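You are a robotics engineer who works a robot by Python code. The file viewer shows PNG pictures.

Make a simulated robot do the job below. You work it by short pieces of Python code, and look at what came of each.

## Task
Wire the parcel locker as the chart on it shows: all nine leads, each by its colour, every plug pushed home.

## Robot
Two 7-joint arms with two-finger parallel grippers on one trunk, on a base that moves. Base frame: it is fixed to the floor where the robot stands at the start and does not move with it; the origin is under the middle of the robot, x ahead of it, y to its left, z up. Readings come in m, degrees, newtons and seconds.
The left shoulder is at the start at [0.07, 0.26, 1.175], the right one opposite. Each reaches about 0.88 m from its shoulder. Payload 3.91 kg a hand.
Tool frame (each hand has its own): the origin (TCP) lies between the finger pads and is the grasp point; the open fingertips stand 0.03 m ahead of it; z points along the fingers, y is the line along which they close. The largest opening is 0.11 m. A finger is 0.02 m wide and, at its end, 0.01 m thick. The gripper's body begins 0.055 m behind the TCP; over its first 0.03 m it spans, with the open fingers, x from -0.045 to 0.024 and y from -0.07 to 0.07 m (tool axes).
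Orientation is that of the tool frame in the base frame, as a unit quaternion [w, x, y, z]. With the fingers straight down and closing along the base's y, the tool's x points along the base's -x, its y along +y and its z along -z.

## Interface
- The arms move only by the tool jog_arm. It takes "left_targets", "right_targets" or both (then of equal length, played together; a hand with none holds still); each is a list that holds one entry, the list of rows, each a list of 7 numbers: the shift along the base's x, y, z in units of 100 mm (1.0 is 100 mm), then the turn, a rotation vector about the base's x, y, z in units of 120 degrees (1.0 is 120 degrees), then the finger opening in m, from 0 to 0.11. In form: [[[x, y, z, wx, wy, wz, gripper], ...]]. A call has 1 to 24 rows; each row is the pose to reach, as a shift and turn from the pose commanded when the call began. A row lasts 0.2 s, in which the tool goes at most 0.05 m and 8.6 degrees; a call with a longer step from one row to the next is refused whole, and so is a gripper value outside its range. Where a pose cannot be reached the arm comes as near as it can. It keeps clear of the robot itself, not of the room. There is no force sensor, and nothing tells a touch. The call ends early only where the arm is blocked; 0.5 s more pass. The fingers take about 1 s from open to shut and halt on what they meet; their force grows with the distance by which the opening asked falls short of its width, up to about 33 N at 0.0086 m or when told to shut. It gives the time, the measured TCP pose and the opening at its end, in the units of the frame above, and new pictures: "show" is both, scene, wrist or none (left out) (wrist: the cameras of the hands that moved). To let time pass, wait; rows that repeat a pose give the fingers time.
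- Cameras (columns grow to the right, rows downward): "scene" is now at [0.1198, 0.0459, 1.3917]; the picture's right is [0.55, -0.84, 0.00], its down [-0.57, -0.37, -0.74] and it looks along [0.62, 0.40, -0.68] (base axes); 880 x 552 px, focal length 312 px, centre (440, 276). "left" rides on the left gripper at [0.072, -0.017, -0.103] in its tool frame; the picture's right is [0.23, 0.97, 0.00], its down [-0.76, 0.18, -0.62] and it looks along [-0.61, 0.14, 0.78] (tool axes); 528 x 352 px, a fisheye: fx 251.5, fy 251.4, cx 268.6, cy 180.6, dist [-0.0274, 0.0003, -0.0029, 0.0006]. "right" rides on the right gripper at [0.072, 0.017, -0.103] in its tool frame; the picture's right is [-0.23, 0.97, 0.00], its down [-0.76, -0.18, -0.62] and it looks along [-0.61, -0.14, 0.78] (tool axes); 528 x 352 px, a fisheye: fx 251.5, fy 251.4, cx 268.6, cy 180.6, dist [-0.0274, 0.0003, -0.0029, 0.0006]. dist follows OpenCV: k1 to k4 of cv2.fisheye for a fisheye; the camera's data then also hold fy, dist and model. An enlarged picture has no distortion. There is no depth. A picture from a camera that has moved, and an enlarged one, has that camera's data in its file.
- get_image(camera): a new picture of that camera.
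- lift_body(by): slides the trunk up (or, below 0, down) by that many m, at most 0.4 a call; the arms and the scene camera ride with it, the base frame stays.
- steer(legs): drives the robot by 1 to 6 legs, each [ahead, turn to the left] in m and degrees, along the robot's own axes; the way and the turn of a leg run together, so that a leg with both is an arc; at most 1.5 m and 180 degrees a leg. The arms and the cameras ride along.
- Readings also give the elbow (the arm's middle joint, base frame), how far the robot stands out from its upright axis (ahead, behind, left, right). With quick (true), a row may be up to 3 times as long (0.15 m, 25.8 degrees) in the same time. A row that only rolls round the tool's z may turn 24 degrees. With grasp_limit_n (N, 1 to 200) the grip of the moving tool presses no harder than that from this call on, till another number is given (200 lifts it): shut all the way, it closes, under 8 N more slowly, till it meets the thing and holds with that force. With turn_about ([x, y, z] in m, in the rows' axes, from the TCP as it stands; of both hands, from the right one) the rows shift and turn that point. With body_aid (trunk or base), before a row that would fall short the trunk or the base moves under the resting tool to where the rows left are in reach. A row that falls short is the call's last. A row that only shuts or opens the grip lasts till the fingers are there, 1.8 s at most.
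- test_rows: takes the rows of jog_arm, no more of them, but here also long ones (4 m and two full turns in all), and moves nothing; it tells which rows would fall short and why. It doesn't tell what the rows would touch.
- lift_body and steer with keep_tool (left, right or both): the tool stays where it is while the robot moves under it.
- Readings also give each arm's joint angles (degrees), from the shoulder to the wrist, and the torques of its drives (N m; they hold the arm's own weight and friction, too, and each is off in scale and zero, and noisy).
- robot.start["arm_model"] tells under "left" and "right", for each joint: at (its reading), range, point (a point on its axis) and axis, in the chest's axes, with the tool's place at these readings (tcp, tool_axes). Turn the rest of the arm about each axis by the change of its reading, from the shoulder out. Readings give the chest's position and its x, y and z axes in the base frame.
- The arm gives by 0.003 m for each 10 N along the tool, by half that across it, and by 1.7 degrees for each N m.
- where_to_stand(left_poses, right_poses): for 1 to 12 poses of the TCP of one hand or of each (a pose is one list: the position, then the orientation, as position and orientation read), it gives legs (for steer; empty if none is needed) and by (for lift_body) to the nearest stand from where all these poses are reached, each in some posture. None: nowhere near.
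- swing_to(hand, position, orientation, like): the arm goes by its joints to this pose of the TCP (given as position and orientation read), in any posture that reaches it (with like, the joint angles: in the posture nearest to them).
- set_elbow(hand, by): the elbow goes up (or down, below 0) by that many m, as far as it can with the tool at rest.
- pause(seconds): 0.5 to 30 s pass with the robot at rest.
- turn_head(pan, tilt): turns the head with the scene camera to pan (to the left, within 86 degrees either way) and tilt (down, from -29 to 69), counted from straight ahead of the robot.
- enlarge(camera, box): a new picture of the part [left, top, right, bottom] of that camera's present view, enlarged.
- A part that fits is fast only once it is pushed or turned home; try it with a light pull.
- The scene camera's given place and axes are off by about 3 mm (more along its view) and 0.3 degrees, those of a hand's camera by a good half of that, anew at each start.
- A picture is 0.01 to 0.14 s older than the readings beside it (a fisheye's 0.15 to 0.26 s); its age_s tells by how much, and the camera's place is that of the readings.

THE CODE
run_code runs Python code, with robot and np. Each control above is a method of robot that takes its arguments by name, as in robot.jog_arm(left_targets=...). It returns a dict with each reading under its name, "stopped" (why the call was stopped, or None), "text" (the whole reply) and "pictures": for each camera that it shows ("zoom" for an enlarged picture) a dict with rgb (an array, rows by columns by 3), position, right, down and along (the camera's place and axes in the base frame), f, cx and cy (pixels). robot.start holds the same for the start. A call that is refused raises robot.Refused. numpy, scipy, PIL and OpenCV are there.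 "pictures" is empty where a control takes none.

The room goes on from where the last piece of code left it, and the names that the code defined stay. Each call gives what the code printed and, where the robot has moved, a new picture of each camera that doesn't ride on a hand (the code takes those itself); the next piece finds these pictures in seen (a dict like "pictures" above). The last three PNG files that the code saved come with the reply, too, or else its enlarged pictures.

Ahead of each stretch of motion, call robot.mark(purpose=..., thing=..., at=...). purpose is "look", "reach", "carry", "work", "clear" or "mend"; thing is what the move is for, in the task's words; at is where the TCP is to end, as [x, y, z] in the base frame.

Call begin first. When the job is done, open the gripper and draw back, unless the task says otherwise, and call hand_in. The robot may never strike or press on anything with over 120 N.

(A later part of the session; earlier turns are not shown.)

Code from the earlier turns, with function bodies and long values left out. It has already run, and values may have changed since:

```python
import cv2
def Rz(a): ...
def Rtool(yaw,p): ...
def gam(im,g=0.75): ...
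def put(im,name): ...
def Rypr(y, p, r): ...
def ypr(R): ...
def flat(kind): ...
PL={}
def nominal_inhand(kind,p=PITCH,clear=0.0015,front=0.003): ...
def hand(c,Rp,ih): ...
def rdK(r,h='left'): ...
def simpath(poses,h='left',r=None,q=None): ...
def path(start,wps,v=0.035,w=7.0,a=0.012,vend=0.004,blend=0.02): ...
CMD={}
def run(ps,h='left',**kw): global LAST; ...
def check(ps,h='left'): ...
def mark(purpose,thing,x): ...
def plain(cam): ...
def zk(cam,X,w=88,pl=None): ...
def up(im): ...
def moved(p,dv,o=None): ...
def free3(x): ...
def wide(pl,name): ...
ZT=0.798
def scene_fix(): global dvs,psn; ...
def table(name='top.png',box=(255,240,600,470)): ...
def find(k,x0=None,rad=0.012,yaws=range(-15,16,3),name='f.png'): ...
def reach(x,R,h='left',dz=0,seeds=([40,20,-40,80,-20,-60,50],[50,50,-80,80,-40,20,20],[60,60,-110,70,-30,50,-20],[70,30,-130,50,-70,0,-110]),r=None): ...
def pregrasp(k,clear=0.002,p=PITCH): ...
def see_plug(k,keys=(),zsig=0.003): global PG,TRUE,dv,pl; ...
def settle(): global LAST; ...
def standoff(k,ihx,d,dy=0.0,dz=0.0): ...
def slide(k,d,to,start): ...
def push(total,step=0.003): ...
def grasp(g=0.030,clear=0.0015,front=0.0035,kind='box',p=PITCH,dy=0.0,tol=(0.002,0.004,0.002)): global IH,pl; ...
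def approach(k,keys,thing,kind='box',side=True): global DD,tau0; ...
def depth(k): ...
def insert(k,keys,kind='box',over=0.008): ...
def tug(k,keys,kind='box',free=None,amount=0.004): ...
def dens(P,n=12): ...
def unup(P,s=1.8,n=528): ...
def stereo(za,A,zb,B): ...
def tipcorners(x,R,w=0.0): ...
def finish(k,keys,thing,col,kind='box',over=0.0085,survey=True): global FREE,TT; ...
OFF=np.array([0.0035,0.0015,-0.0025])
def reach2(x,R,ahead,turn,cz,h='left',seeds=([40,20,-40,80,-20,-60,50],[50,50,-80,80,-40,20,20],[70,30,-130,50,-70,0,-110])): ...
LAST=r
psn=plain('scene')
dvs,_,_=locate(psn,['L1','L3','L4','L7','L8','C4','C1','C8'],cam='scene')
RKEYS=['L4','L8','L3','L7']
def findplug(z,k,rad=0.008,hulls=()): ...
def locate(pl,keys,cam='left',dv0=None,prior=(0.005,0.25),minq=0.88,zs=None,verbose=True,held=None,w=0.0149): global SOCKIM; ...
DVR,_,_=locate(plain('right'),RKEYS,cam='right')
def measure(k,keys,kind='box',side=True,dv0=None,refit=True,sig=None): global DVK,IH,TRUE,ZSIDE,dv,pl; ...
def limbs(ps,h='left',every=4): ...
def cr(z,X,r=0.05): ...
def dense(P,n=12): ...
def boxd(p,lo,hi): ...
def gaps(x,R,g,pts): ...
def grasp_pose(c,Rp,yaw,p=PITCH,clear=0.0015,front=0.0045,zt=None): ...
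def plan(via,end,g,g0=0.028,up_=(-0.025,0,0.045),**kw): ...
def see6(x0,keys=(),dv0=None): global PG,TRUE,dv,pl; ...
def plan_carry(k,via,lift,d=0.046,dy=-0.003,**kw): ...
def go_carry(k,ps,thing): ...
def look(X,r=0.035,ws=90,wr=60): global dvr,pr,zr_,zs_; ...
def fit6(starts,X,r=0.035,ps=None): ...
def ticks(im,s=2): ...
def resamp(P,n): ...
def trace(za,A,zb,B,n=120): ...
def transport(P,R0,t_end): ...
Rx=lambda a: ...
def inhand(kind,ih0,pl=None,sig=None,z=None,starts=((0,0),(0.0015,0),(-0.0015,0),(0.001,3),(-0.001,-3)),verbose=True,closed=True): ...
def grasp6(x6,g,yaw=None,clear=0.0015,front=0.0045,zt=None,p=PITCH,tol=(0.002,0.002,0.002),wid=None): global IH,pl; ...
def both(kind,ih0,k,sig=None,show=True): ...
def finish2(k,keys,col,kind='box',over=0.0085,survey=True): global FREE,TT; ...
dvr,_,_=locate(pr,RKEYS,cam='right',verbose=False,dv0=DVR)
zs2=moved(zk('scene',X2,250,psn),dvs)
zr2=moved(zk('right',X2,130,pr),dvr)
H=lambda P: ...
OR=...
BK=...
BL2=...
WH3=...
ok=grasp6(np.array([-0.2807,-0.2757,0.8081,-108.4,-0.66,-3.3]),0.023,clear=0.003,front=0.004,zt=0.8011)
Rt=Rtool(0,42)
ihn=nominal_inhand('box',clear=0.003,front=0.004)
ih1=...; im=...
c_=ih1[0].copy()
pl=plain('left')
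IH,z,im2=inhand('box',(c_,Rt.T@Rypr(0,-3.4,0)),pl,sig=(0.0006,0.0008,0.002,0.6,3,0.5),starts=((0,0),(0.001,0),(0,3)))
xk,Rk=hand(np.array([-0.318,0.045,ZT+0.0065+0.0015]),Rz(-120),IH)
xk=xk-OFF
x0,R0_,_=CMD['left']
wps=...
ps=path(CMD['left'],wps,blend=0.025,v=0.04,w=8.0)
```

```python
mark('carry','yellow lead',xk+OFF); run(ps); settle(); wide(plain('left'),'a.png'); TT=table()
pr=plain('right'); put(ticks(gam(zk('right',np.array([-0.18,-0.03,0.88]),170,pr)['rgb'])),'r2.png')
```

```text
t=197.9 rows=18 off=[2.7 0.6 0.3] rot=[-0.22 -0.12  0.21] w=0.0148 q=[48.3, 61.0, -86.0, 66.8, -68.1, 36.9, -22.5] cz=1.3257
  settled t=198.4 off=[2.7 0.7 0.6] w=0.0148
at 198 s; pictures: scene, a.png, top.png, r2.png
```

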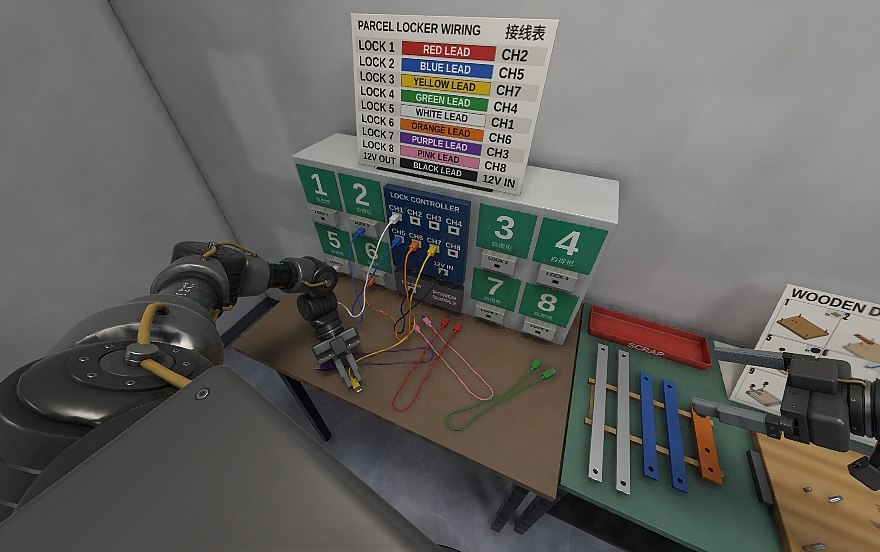

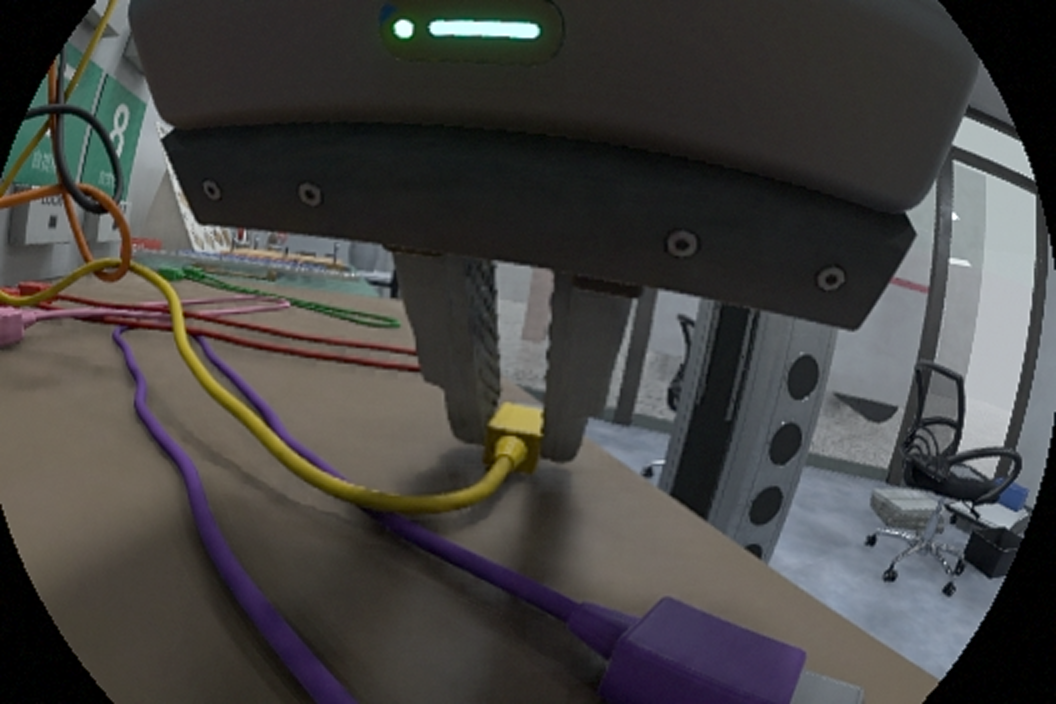

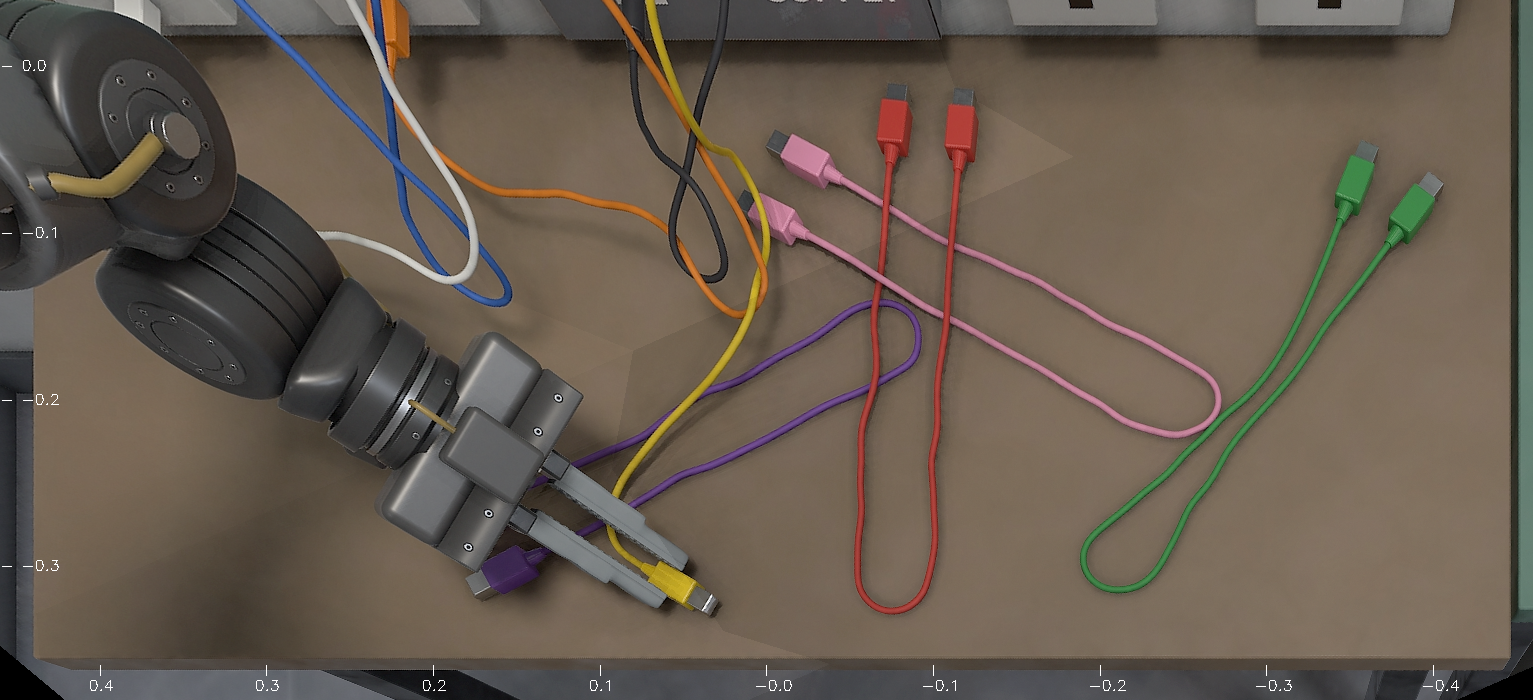

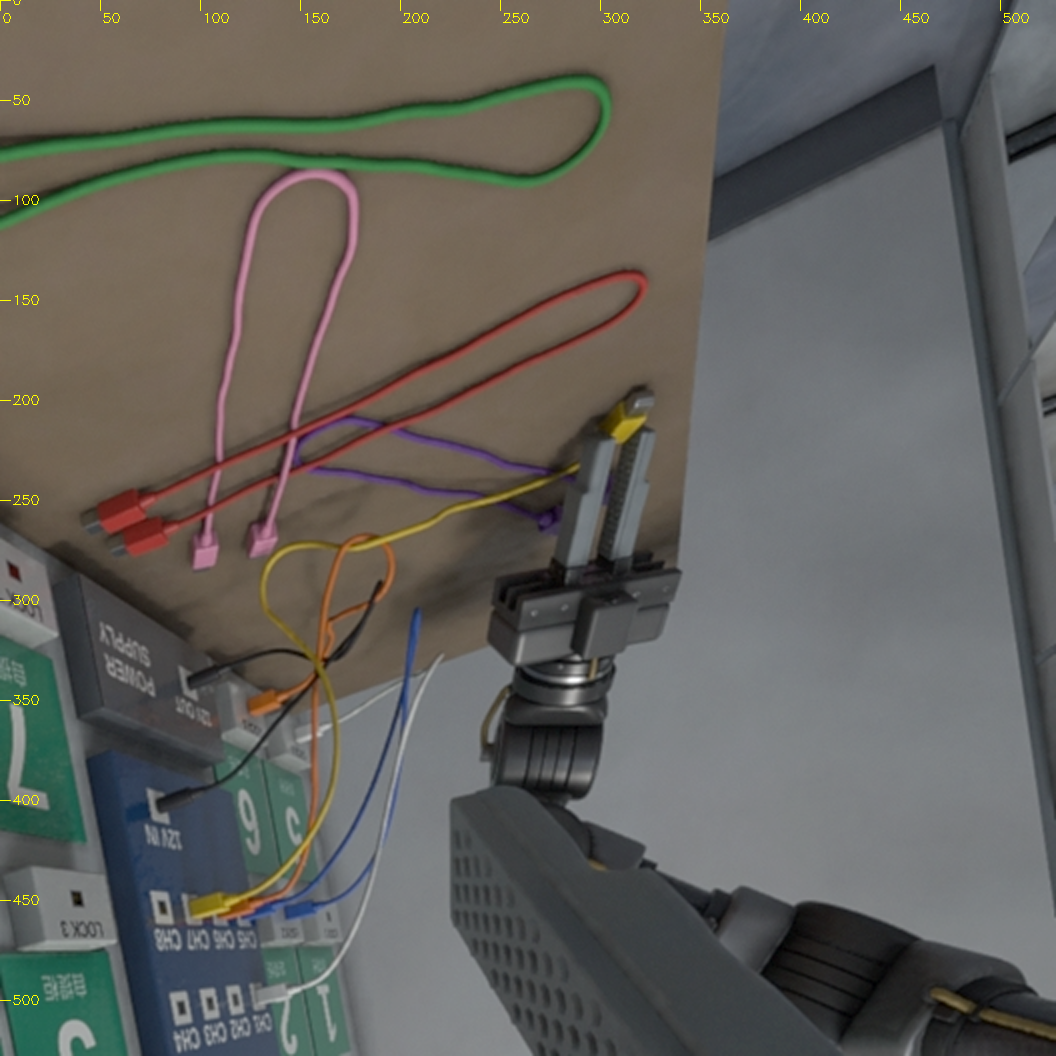

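```python
def views(X2,ws=250,wr=130):
    global zs2,zr2,pr,dvr
    scene_fix(); pr=plain('right'); dvr,_,_=locate(pr,RKEYS,cam='right',verbose=False,dv0=DVR)
    zs2=moved(zk('scene',X2,ws,psn),dvs); zr2=moved(zk('right',X2,wr,pr),dvr)
    put(ticks(gam(zs2['rgb'])),'s2.png'); put(ticks(gam(zr2['rgb'])),'r2.png')
views(np.array([-0.13,-0.02,0.90]),260,130)
```

```text
at 198 s; pictures: s2.png, r2.png
```

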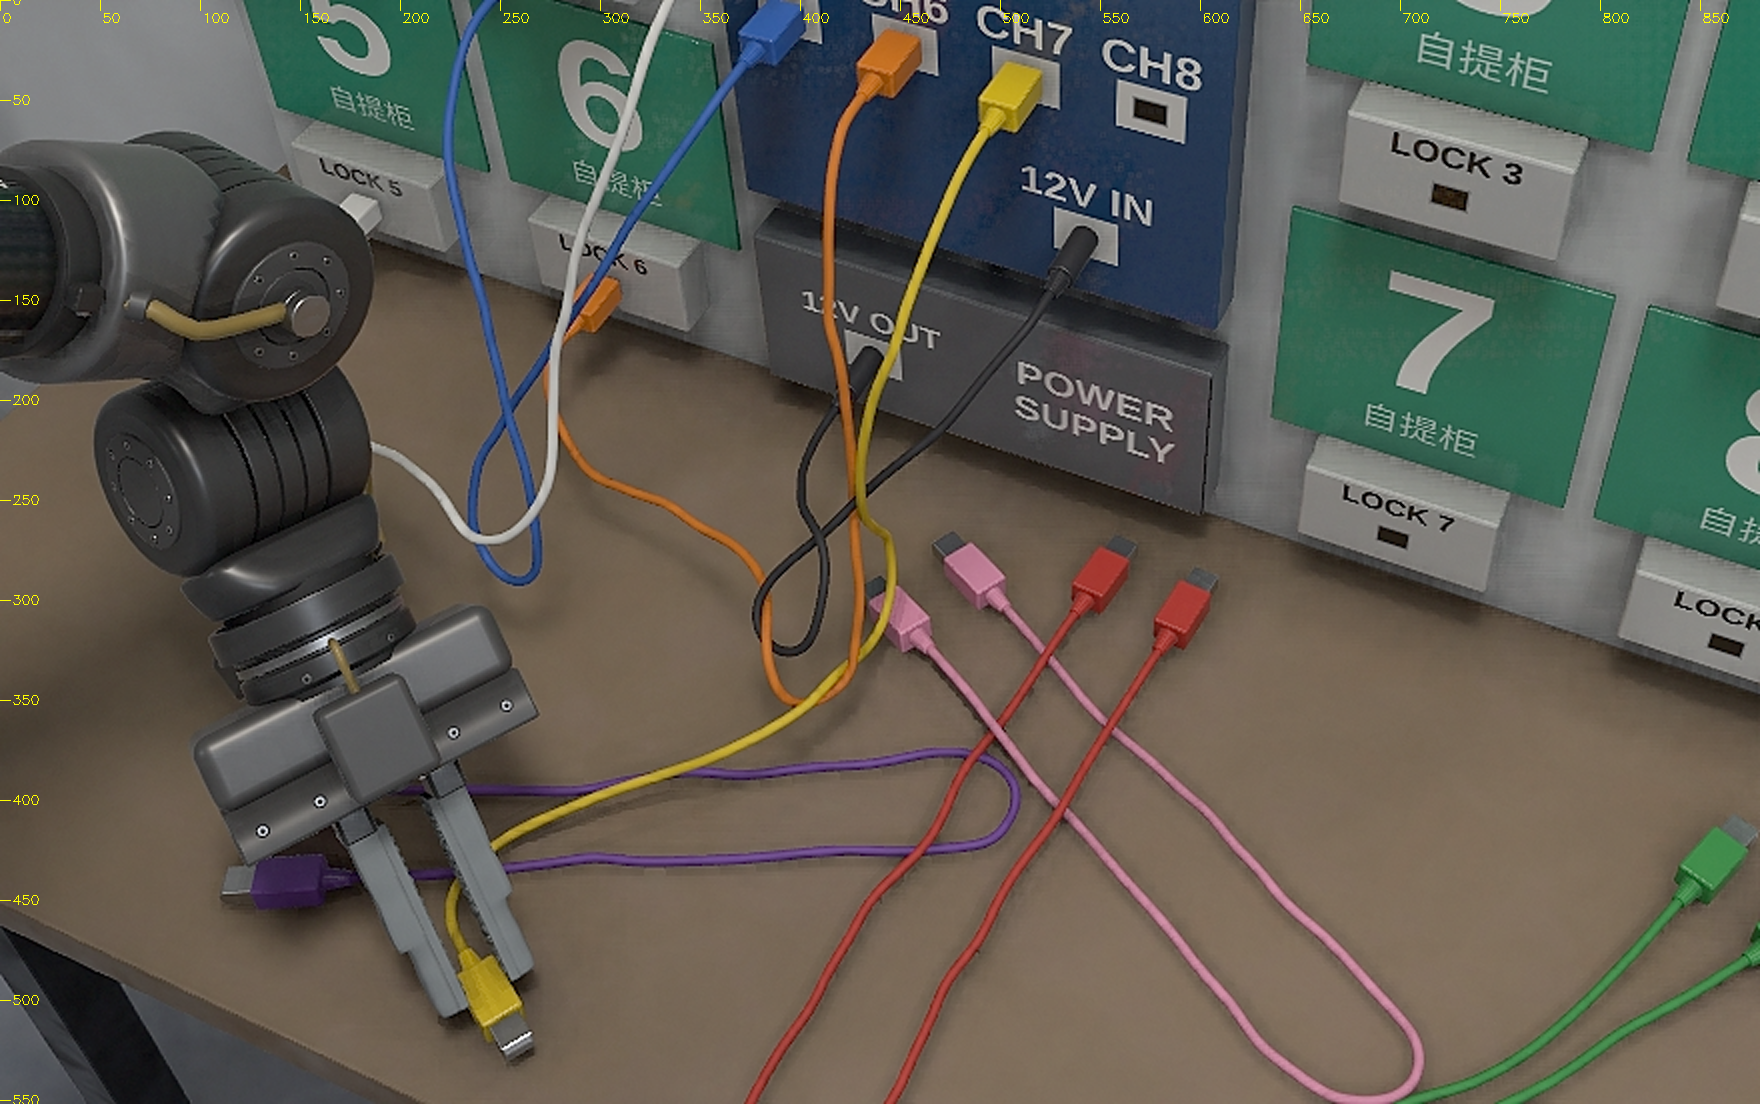

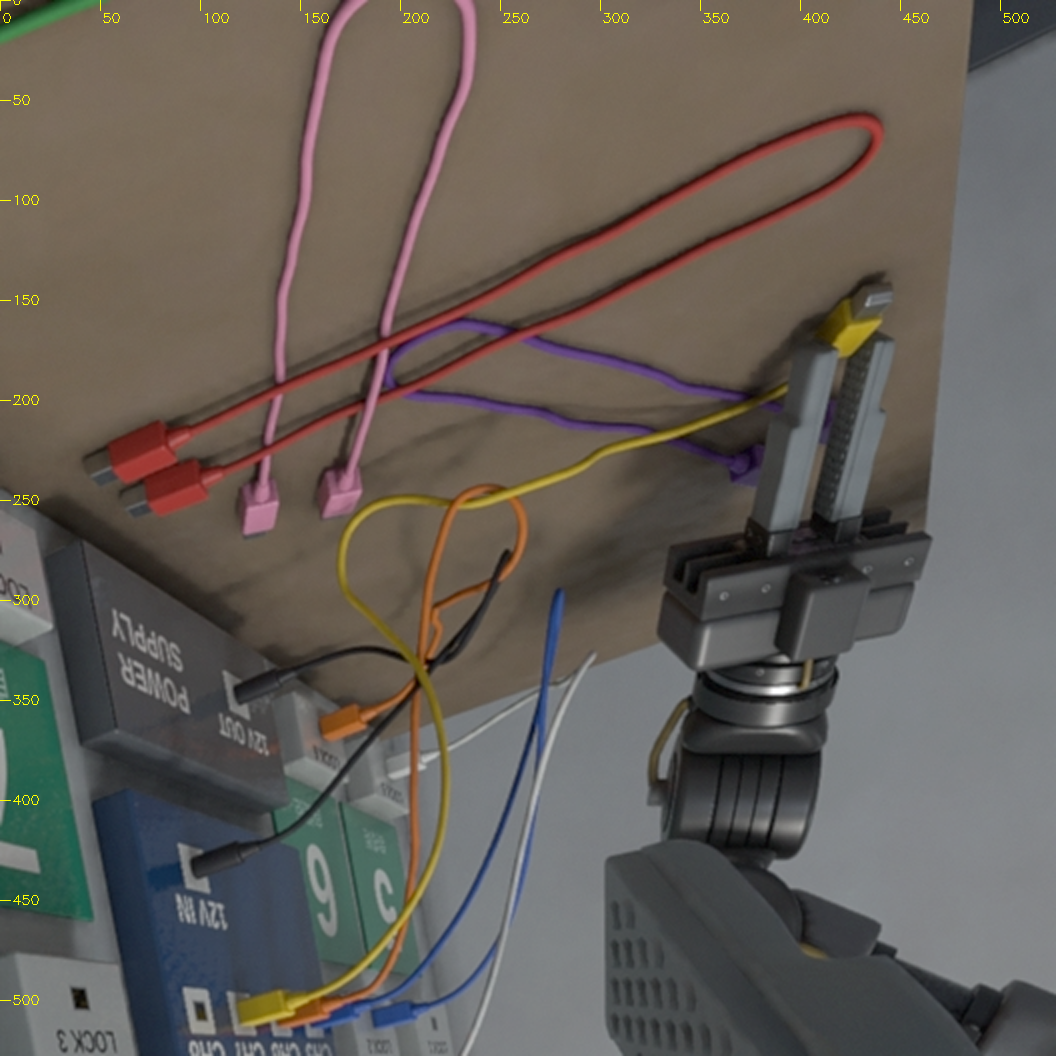

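```python
YE=trace(zs2,H([(988,128),(955,180),(922,265),(893,350),(868,420),(861,480),(868,520),(886,538),(891,570),(886,615),(868,650),(830,680),(790,718),(700,762),(600,797),(520,832),(495,850)]),
         zr2,H([(300,1000),(350,975),(400,930),(435,865),(445,780),(435,700),(405,650),(365,612),(343,580),(350,530),(385,502),(440,503),(490,499),(560,472),(620,448),(690,425),(790,388)]))
print(YE[::7].round(3))
for k in ('red1','red2','pink1','pink2'):
    c,R=flat('box')(PL[k]); x,Rg=grasp_pose(c,R,PL[k][2]); xp=x+[0,0,0.014]-Rg[:,2]*0.014
    print(k,x.round(3),'Y',gaps(x,Rg,0.024,YE),'pre',gaps(xp,Rg,0.024,YE),'O',min(gaps(x,Rg,0.024,OR).values()),'K',min(gaps(x,Rg,0.024,BK).values()))
```

```text
max epipolar miss 0.024
[[-0.036 -0.026  1.042]
 [-0.058 -0.025  1.038]
 [-0.079 -0.025  1.029]
 [-0.096 -0.026  1.016]
 [-0.109 -0.023  0.998]
 [-0.117 -0.018  0.975]
 [-0.121 -0.013  0.947]
 [-0.12  -0.009  0.917]
 [-0.108 -0.004  0.887]
 [-0.09   0.002  0.857]
 [-0.089 -0.001  0.829]
 [-0.112 -0.006  0.821]
 [-0.141 -0.007  0.831]
 [-0.166 -0.003  0.838]
 [-0.185  0.007  0.834]
 [-0.199  0.024  0.827]
 [-0.212  0.043  0.82 ]
 [-0.225  0.061  0.813]
 [-0.24   0.078  0.808]
 [-0.257  0.087  0.807]
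 [-0.265  0.081  0.821]]
red1 [-0.055 -0.074  0.828] Y {'finger': 42, 'rail': 5, 'body': 14, 'cam': 56} pre {'finger': 36, 'rail': 0, 'body': 12, 'cam': 67} O 4 K 10
red2 [-0.059 -0.115  0.828] Y {'finger': 83, 'rail': 46, 'body': 56, 'cam': 98} pre {'finger': 77, 'rail': 42, 'body': 54, 'cam': 106} O 45 K 27
pink1 [-0.1   -0.022  0.828] Y {'finger': 0, 'rail': 10, 'body': 29, 'cam': 110} pre {'finger': 2, 'rail': 14, 'body': 34, 'cam': 116} O 11 K 12
pink2 [-0.066 -0.042  0.828] Y {'finger': 15, 'rail': 11, 'body': 48, 'cam': 124} pre {'finger': 14, 'rail': 16, 'body': 52, 'cam': 130} O 16 K 12
at 198 s; pictures: none, as the robot has not moved
```

```python
put(np.hstack([find('red1'),find('red2'),find('pink1'),find('pink2')]),'f.png')
STR=np.vstack([BL2,WH3,YE,OR,BK])
xp,Rp,xg=pregrasp('red2')
ps=plan([((-0.245,-0.07,0.92),-65),((-0.13,-0.125,0.895),-12)],(xp,Rp),0.028,g0=0.026,up_=np.array([0.0,0.008,0.045]))
for x,R,g in ps: print(x,gaps(x+OFF,R,g,STR))
```

```text
red1 [-0.0237 -0.0782 -6.9836] 0.8
red2 [-0.0269 -0.1179 -5.3655] 0.82
pink1 [-0.0855  0.0067 64.0354] 0.69
pink2 [-0.0507 -0.0134 61.8855] 0.87
rows 21 max err 0.0001 min margin 20 end q [ 25.  37. -43.  92. -19. -55.  71.]
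every row is in reach
shoulder [-0.6  -0.07  1.33] elbow end [-0.42  0.11  1.05] max x -0.39 wrist end [-0.2 -0.1  1. ] max x -0.2
[-0.3041  0.0731  0.8412] {'finger': 18, 'rail': 42, 'body': 51, 'cam': 77}
[-0.3039  0.076   0.86  ] {'finger': 29, 'rail': 43, 'body': 59, 'cam': 77}
[-0.3009  0.0714  0.879 ] {'finger': 43, 'rail': 49, 'body': 68, 'cam': 80}
[-0.293   0.0517  0.886 ] {'finger': 57, 'rail': 52, 'body': 71, 'cam': 80}
[-0.2849  0.031   0.8918] {'finger': 66, 'rail': 58, 'body': 77, 'cam': 82}
[-0.2767  0.0104  0.8976] {'finger': 67, 'rail': 66, 'body': 85, 'cam': 89}
[-0.2685 -0.0103  0.9033] {'finger': 68, 'rail': 76, 'body': 95, 'cam': 94}
[-0.2604 -0.031   0.9091] {'finger': 67, 'rail': 82, 'body': 109, 'cam': 96}
[-0.2522 -0.0517  0.9149] {'finger': 73, 'rail': 78, 'body': 109, 'cam': 103}
[-0.2422 -0.0696  0.9186] {'finger': 79, 'rail': 75, 'body': 105, 'cam': 114}
[-0.2263 -0.0789  0.9159] {'finger': 76, 'rail': 65, 'body': 97, 'cam': 118}
[-0.2095 -0.087   0.9123] {'finger': 75, 'rail': 55, 'body': 88, 'cam': 123}
[-0.1927 -0.095   0.9086] {'finger': 77, 'rail': 47, 'body': 80, 'cam': 130}
[-0.176 -0.103  0.905] {'finger': 74, 'rail': 43, 'body': 74, 'cam': 127}
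[-0.1592 -0.111   0.9013] {'finger': 74, 'rail': 42, 'body': 71, 'cam': 126}
[-0.1423 -0.119   0.8976] {'finger': 76, 'rail': 43, 'body': 70, 'cam': 128}
[-0.1224 -0.123   0.8895] {'finger': 73, 'rail': 43, 'body': 67, 'cam': 126}
[-0.1    -0.1203  0.8754] {'finger': 66, 'rail': 27, 'body': 60, 'cam': 112}
[-0.0833 -0.1177  0.8645] {'finger': 61, 'rail': 21, 'body': 52, 'cam': 103}
[-0.0733 -0.1162  0.858 ] {'finger': 61, 'rail': 18, 'body': 46, 'cam': 98}
[-0.0701 -0.1157  0.8559] {'finger': 61, 'rail': 17, 'body': 44, 'cam': 97}
at 198 s; pictures: scene, f.png
```

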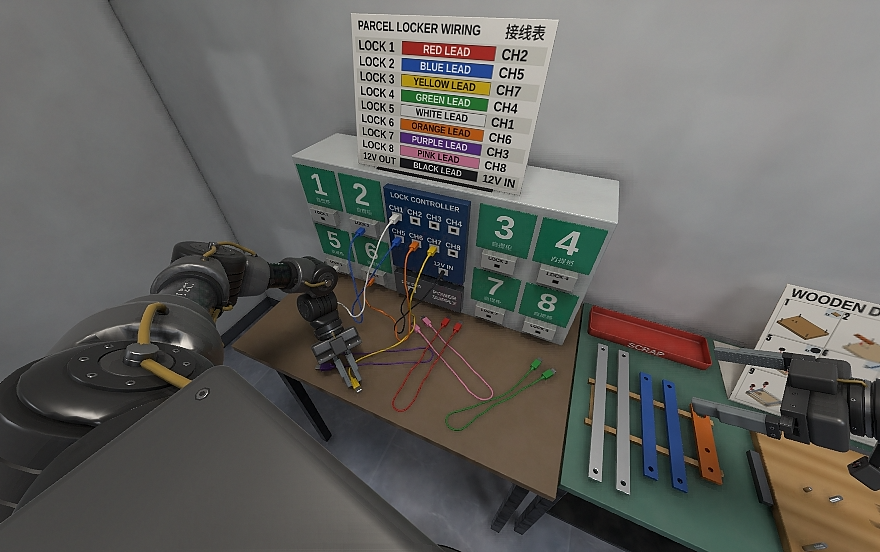

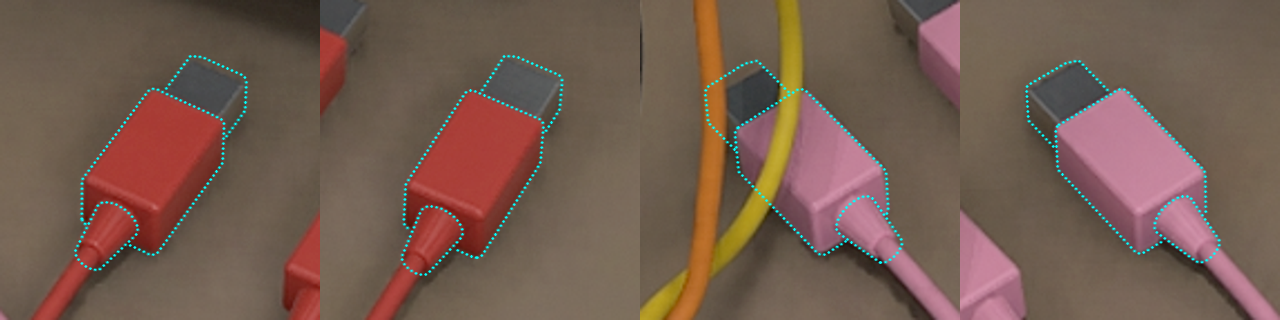

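```python
x0,R0_,_=CMD['left']; mark('clear','yellow lead',x0+[0,0.008,0.045]); run([(x0,R0_,0.026)])
ps=plan([((-0.245,-0.07,0.92),-65),((-0.13,-0.125,0.895),-12)],(xp,Rp),0.028,g0=0.026,up_=np.array([0.0,0.008,0.045]))
mark('reach','red lead',xg); run(ps); settle(); zg=see_plug('red2')
xs,Rs=standoff('C2',nominal_inhand('box'),0.046,-0.003)
for dz in (0,0.04,0.08): print(dz,[reach(x,R,dz=dz,seeds=([40,20,-40,80,-20,-60,50],[50,50,-80,80,-40,20,20],[60,70,-60,120,-50,-42,120])) for x,R in ((xs,Rs),standoff('C3',nominal_inhand('box'),0.046),standoff('C4',nominal_inhand('box'),0.046),standoff('L8',nominal_inhand('box'),0.0),(xg,Rp))])
```

```text
t=199.1 rows=1 off=[2.9 0.7 0.5] rot=[-0.22 -0.12  0.21] w=0.0258 q=[48.4, 61.0, -86.0, 66.7, -68.1, 37.0, -22.5] cz=1.3257
rows 21 max err 0.0001 min margin 20 end q [ 25.  37. -43.  92. -19. -55.  71.]
every row is in reach
shoulder [-0.6  -0.07  1.33] elbow end [-0.42  0.11  1.05] max x -0.39 wrist end [-0.2 -0.1  1. ] max x -0.2
t=203.6 rows=21 off=[ 1.9 -0.2  0.5] rot=[ 0.39  0.22 -0.  ] w=0.0284 q=[35.8, 41.8, -61.6, 91.5, -19.4, -52.3, 86.5] cz=1.3283
  settled t=204.1 off=[ 1.8 -0.4  0.7] w=0.0284
red2 [-0.0276 -0.1183  0.8061 -5.5227] q 0.82 sd [0.0003 0.     0.0002] scene [-0.0269 -0.1179 -5.3655] | free [-0.028  -0.1183  0.8063 -5.4232 -0.563  -0.1775] 1.0
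0 [(22, [105, 67, -105, 117, -62, -31, 144]), (17, [108, 58, -111, 119, -64, -33, 155]), (6, [106, 50, -108, 119, -71, -35, 166]), (33, [42, 10, -60, 71, -4, -68, 71]), (57, [25, 34, -45, 85, -13, -50, 67])]
0.04 [(25, [91, 68, -96, 116, -59, -36, 139]), (22, [98, 59, -105, 118, -62, -38, 150]), (11, [25, 12, -2, 120, 17, -104, -4]), (31, [41, 8, -64, 63, -1, -62, 72]), (55, [24, 32, -47, 77, -7, -44, 62])]
0.08 [(29, [76, 68, -85, 114, -55, -40, 132]), (25, [85, 60, -95, 115, -59, -43, 144]), (18, [21, 11, -4, 117, 23, -97, -8]), (28, [41, 5, -67, 53, 1, -54, 73]), (51, [24, 28, -48, 68, -3, -38, 59])]
at 204 s; pictures: scene, g.png
```

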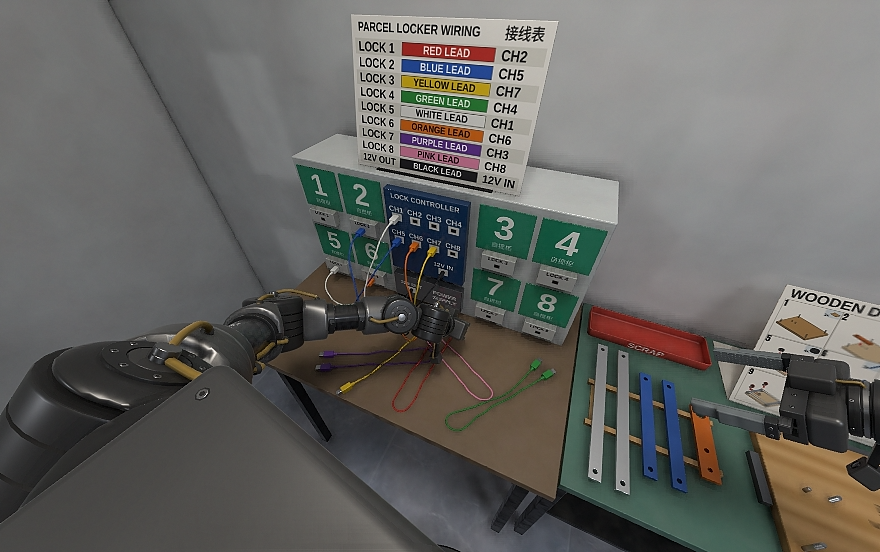

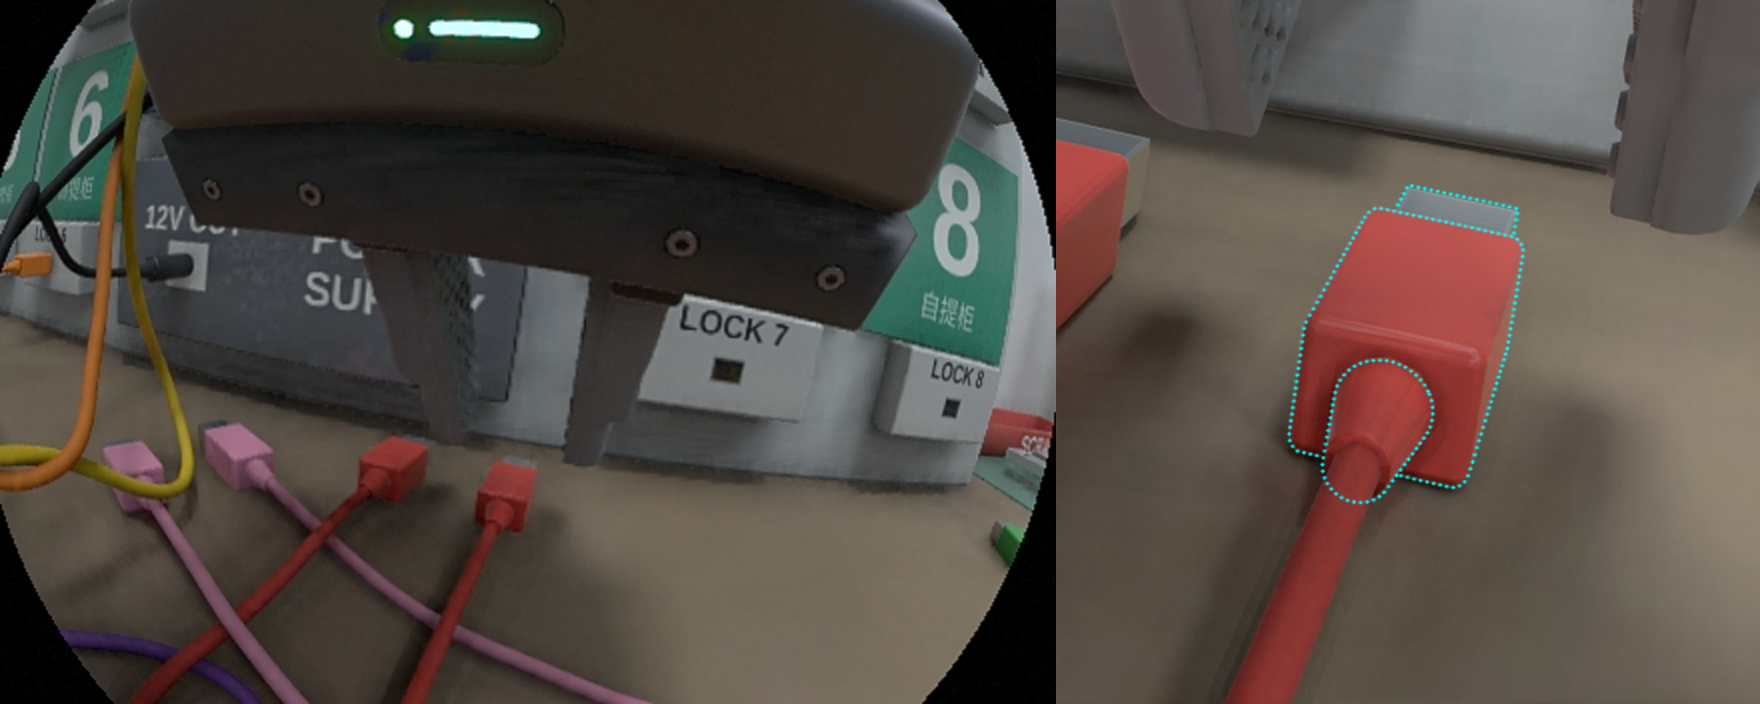

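```python
PG=free3([-0.028,-0.1183,0.8063,-5.45])
ok=grasp(0.028,front=0.0045); print(ok)
ps=plan_carry('C2',[((-0.135,-0.115,0.96),-5,46),((-0.125,-0.03,1.11),0,50)],np.array([-0.025,-0.005,0.045]))
for x,R,g in ps: print(x,gaps(x+OFF,R,0.015,STR),'plug',round(1000*np.linalg.norm(STR-(x+OFF+R@(IH[0]+IH[1]@[0.013,0,0])),axis=1).min()))
```

```text
move mm [  6.7   0.3 -26.1] [-0.3  0.   0.1]
t=205.4 rows=4 off=[ 1.6 -1.9 -1. ] rot=[ 0.15 -0.14  0.28] w=0.0284 q=[35.0, 39.7, -63.8, 85.8, -13.3, -48.7, 83.0] cz=1.3283
  settled t=205.9 off=[ 1.6 -1.9 -1. ] w=0.0284
  in hand: d mm [-0.28  0.15  1.96] ypr [-0.16 -1.2   0.13] q 0.99 sd [0.52 0.06 0.16] [0.23 0.22 0.37] others [0.98, 0.98, 0.82]
t=206.7 rows=1 off=[ 1.7 -1.7 -1. ] rot=[ 0.26 -0.15  0.32] w=0.0148 q=[35.0, 39.7, -63.8, 85.7, -13.3, -48.7, 83.0] cz=1.3283
  settled t=207.2 off=[ 1.7 -1.7 -1. ] w=0.0148
  in hand: d mm [ 0.08 -0.01 -0.02] ypr [ 0.54 -1.08 -0.06] q 0.87 sd [0.38 0.12 0.12] [0.27 0.2  0.32] others [0.79, 0.79]
True
rows 14 max err 0.0001 min margin 3 end q [ 96.  68. -94. 118. -65. -33. 141.]
every row is in reach
shoulder [-0.6  -0.07  1.33] elbow end [-0.38  0.23  1.34] max x -0.35 wrist end [-0.21  0.02  1.28] max x -0.19
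[-0.0674 -0.1162  0.8369] {'finger': 78, 'rail': 23, 'body': 48, 'cam': 92} plug 139
[-0.077  -0.118   0.8542] {'finger': 71, 'rail': 22, 'body': 50, 'cam': 101} plug 134
[-0.0922 -0.1195  0.8817] {'finger': 68, 'rail': 24, 'body': 59, 'cam': 117} plug 125
[-0.1109 -0.1178  0.9159] {'finger': 64, 'rail': 35, 'body': 63, 'cam': 130} plug 98
[-0.1285 -0.1148  0.95  ] {'finger': 58, 'rail': 40, 'body': 78, 'cam': 146} plug 78
[-0.1333 -0.1014  0.9839] {'finger': 49, 'rail': 55, 'body': 91, 'cam': 152} plug 60
[-0.1312 -0.0823  1.0177] {'finger': 34, 'rail': 75, 'body': 106, 'cam': 149} plug 54
[-0.1289 -0.0632  1.0514] {'finger': 19, 'rail': 98, 'body': 128, 'cam': 150} plug 38
[-0.1266 -0.044   1.0851] {'finger': 37, 'rail': 110, 'body': 145, 'cam': 158} plug 38
[-0.1187 -0.0236  1.1116] {'finger': 57, 'rail': 109, 'body': 143, 'cam': 164} plug 55
[-0.1033 -0.0039  1.1234] {'finger': 61, 'rail': 98, 'body': 132, 'cam': 163} plug 65
[-0.0912  0.0106  1.1309] {'finger': 48, 'rail': 92, 'body': 124, 'cam': 158} plug 65
[-0.084   0.0193  1.1353] {'finger': 40, 'rail': 90, 'body': 121, 'cam': 151} plug 67
[-0.0817  0.0221  1.1367] {'finger': 37, 'rail': 89, 'body': 121, 'cam': 149} plug 69
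at 207 s; pictures: scene, h.png
```

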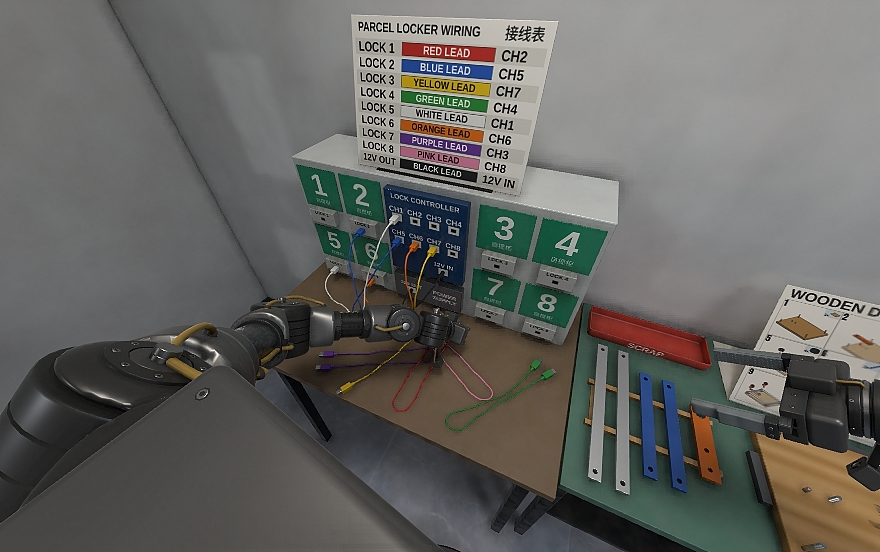

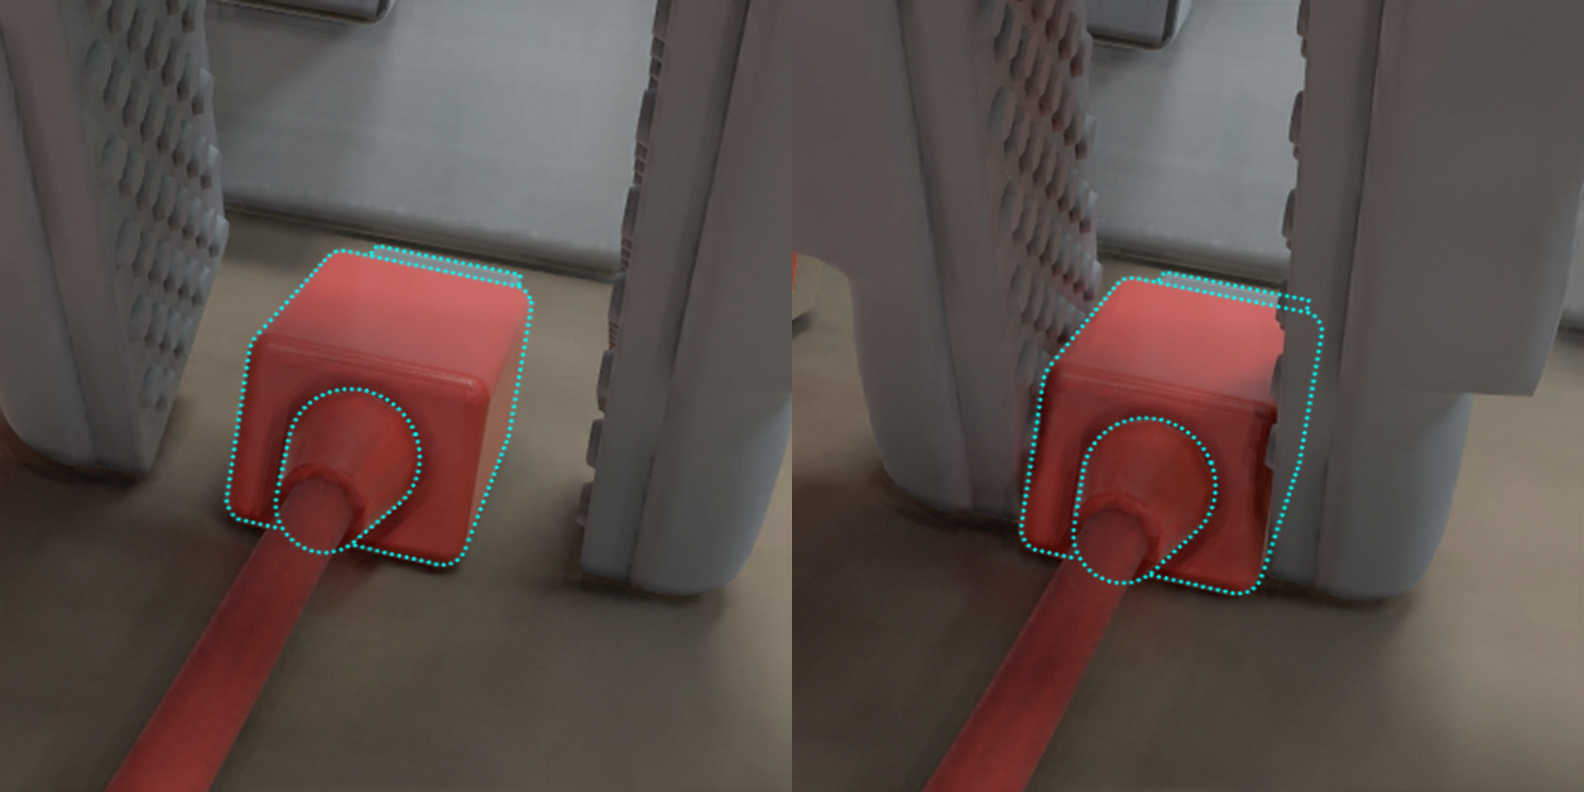

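```python
x0,R0_,_=CMD['left']
print([gaps(x0+OFF+[0,0,d],R0_,0.015,STR) for d in (0.02,0.04,0.06,0.08)])
r2=dict(LAST); r2['chest position']=list(np.array(LAST['chest position'])+[0,0,0.08])
xs,Rs=standoff('C2',IH,0.046,-0.003)
for via in ([((-0.13,-0.11,0.99),-5,48),((-0.12,-0.035,1.115),0,52)],[((-0.125,-0.115,1.0),-8,52),((-0.11,-0.04,1.12),-5,56)]):
    ps=path((x0+[0,0,0.08],R0_,0.0),[(np.array(v[0]),Rtool(v[1],v[2]),0.0) for v in via]+[(xs,Rs,0.0)],blend=0.03,v=0.04,w=8.0)
    o=simpath([(x,R) for x,R,g in ps],r=r2); print([round(m) for q,e,m in o],o[-1][0].round(),[min(gaps(x+OFF,R,0.015,STR).values()) for x,R,g in ps])
```

```text
[{'finger': 69, 'rail': 16, 'body': 42, 'cam': 94}, {'finger': 59, 'rail': 10, 'body': 39, 'cam': 101}, {'finger': 51, 'rail': 6, 'body': 41, 'cam': 99}, {'finger': 46, 'rail': 13, 'body': 44, 'cam': 97}]
[55, 50, 42, 33, 28, 25, 22, 21, 22, 22, 23, 25] [ 60.  67. -65. 114. -59. -43. 127.] [21, 26, 28, 50, 43, 25, 38, 58, 62, 50, 40, 37]
[55, 50, 42, 34, 29, 25, 22, 21, 24, 27, 26, 27] [ 65.  68. -71. 114. -57. -42. 128.] [21, 27, 29, 53, 51, 32, 38, 58, 63, 51, 41, 37]
at 207 s; pictures: none, as the robot has not moved
```

```python
mark('carry','red lead',standoff('C2',IH,0)[0]); xr0,_=rdK(LAST); c0=LAST['chest position'][2]
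LAST=robot.lift_body(by=0.08); xr1,_=rdK(LAST); print(LAST['stopped'],xr1-xr0,LAST['chest position'][2]-c0)
CMD['left']=(x0+[0,0,0.08],R0_,0.0)
if abs((xr1-xr0)[2]-0.08)<0.004:
    ps=path(CMD['left'],[(np.array([-0.125,-0.115,1.0]),Rtool(-6,50),0.0),(np.array([-0.112,-0.04,1.12]),Rtool(-3,52),0.0),(xs,Rs,0.0)],blend=0.03,v=0.04,w=8.0); check(ps)
    go_carry('C2',ps,'red lead')
    IH2=measure('C2',['C2','C3','C4','L3','C8','L1','L4']); IH3=both('box',IH2,'C2')
```

```text
None [0.0005 0.0009 0.0793] 0.08020000000000005
rows 12 max err 0.0001 min margin 22 end q [ 63.  68. -69. 113. -57. -42. 127.]
every row is in reach
t=211.7 rows=12 off=[ 2.1 -1.9 -0.1] rot=[0.24 0.12 0.22] w=0.0148 q=[50.1, 63.7, -48.5, 112.6, -66.2, -44.7, 125.4] cz=1.4089
  settled t=212.4 off=[ 1.9 -2.1 -0. ] w=0.0148
  in hand: d mm [0.03 0.03 0.05] ypr [0.04 0.44 0.12] q 0.84 sd [0.29 0.1  0.09] [0.23 0.18 0.26] others [0.79]
  loc mm [ 2.07  0.44 -2.01] deg [-0.05  0.14  0.03] sd [0.38 0.16 0.61] [0.03 0.18 0.04]
  res {'C2': [0.01, 0.0, 0.99], 'C3': [-0.08, -0.05, 0.99], 'C4': [-0.07, -0.05, 0.99], 'L3': [0.05, 0.06, 1.0], 'C8': [-0.01, 0.01, 0.99], 'L1': [-0.09, 0.06, 1.0], 'L4': [0.06, 0.03, 0.99]}
true-cmd [ 5.89 -0.41 -3.43] [0.15 0.2  0.15]
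PLUG - SOCKET mm [-43.66  -4.74  -1.  ] ypr [0.19 0.24 0.27] torques [17.11, 7.64, 6.15, 2.47, 0.8, -0.48, -0.05]
  starts [(0.85, -0.9), (0.84, -0.9), (0.84, -0.9)]
  both: d mm [-0.9  -0.17  0.18] [ 0.09 -0.49  0.04] sd [0.19 0.11 0.08] PLUG - SOCKET mm [-44.56  -4.92  -0.82] ypr [ 0.28 -0.25  0.31]
at 212 s; pictures: scene, a.png, m.png
```

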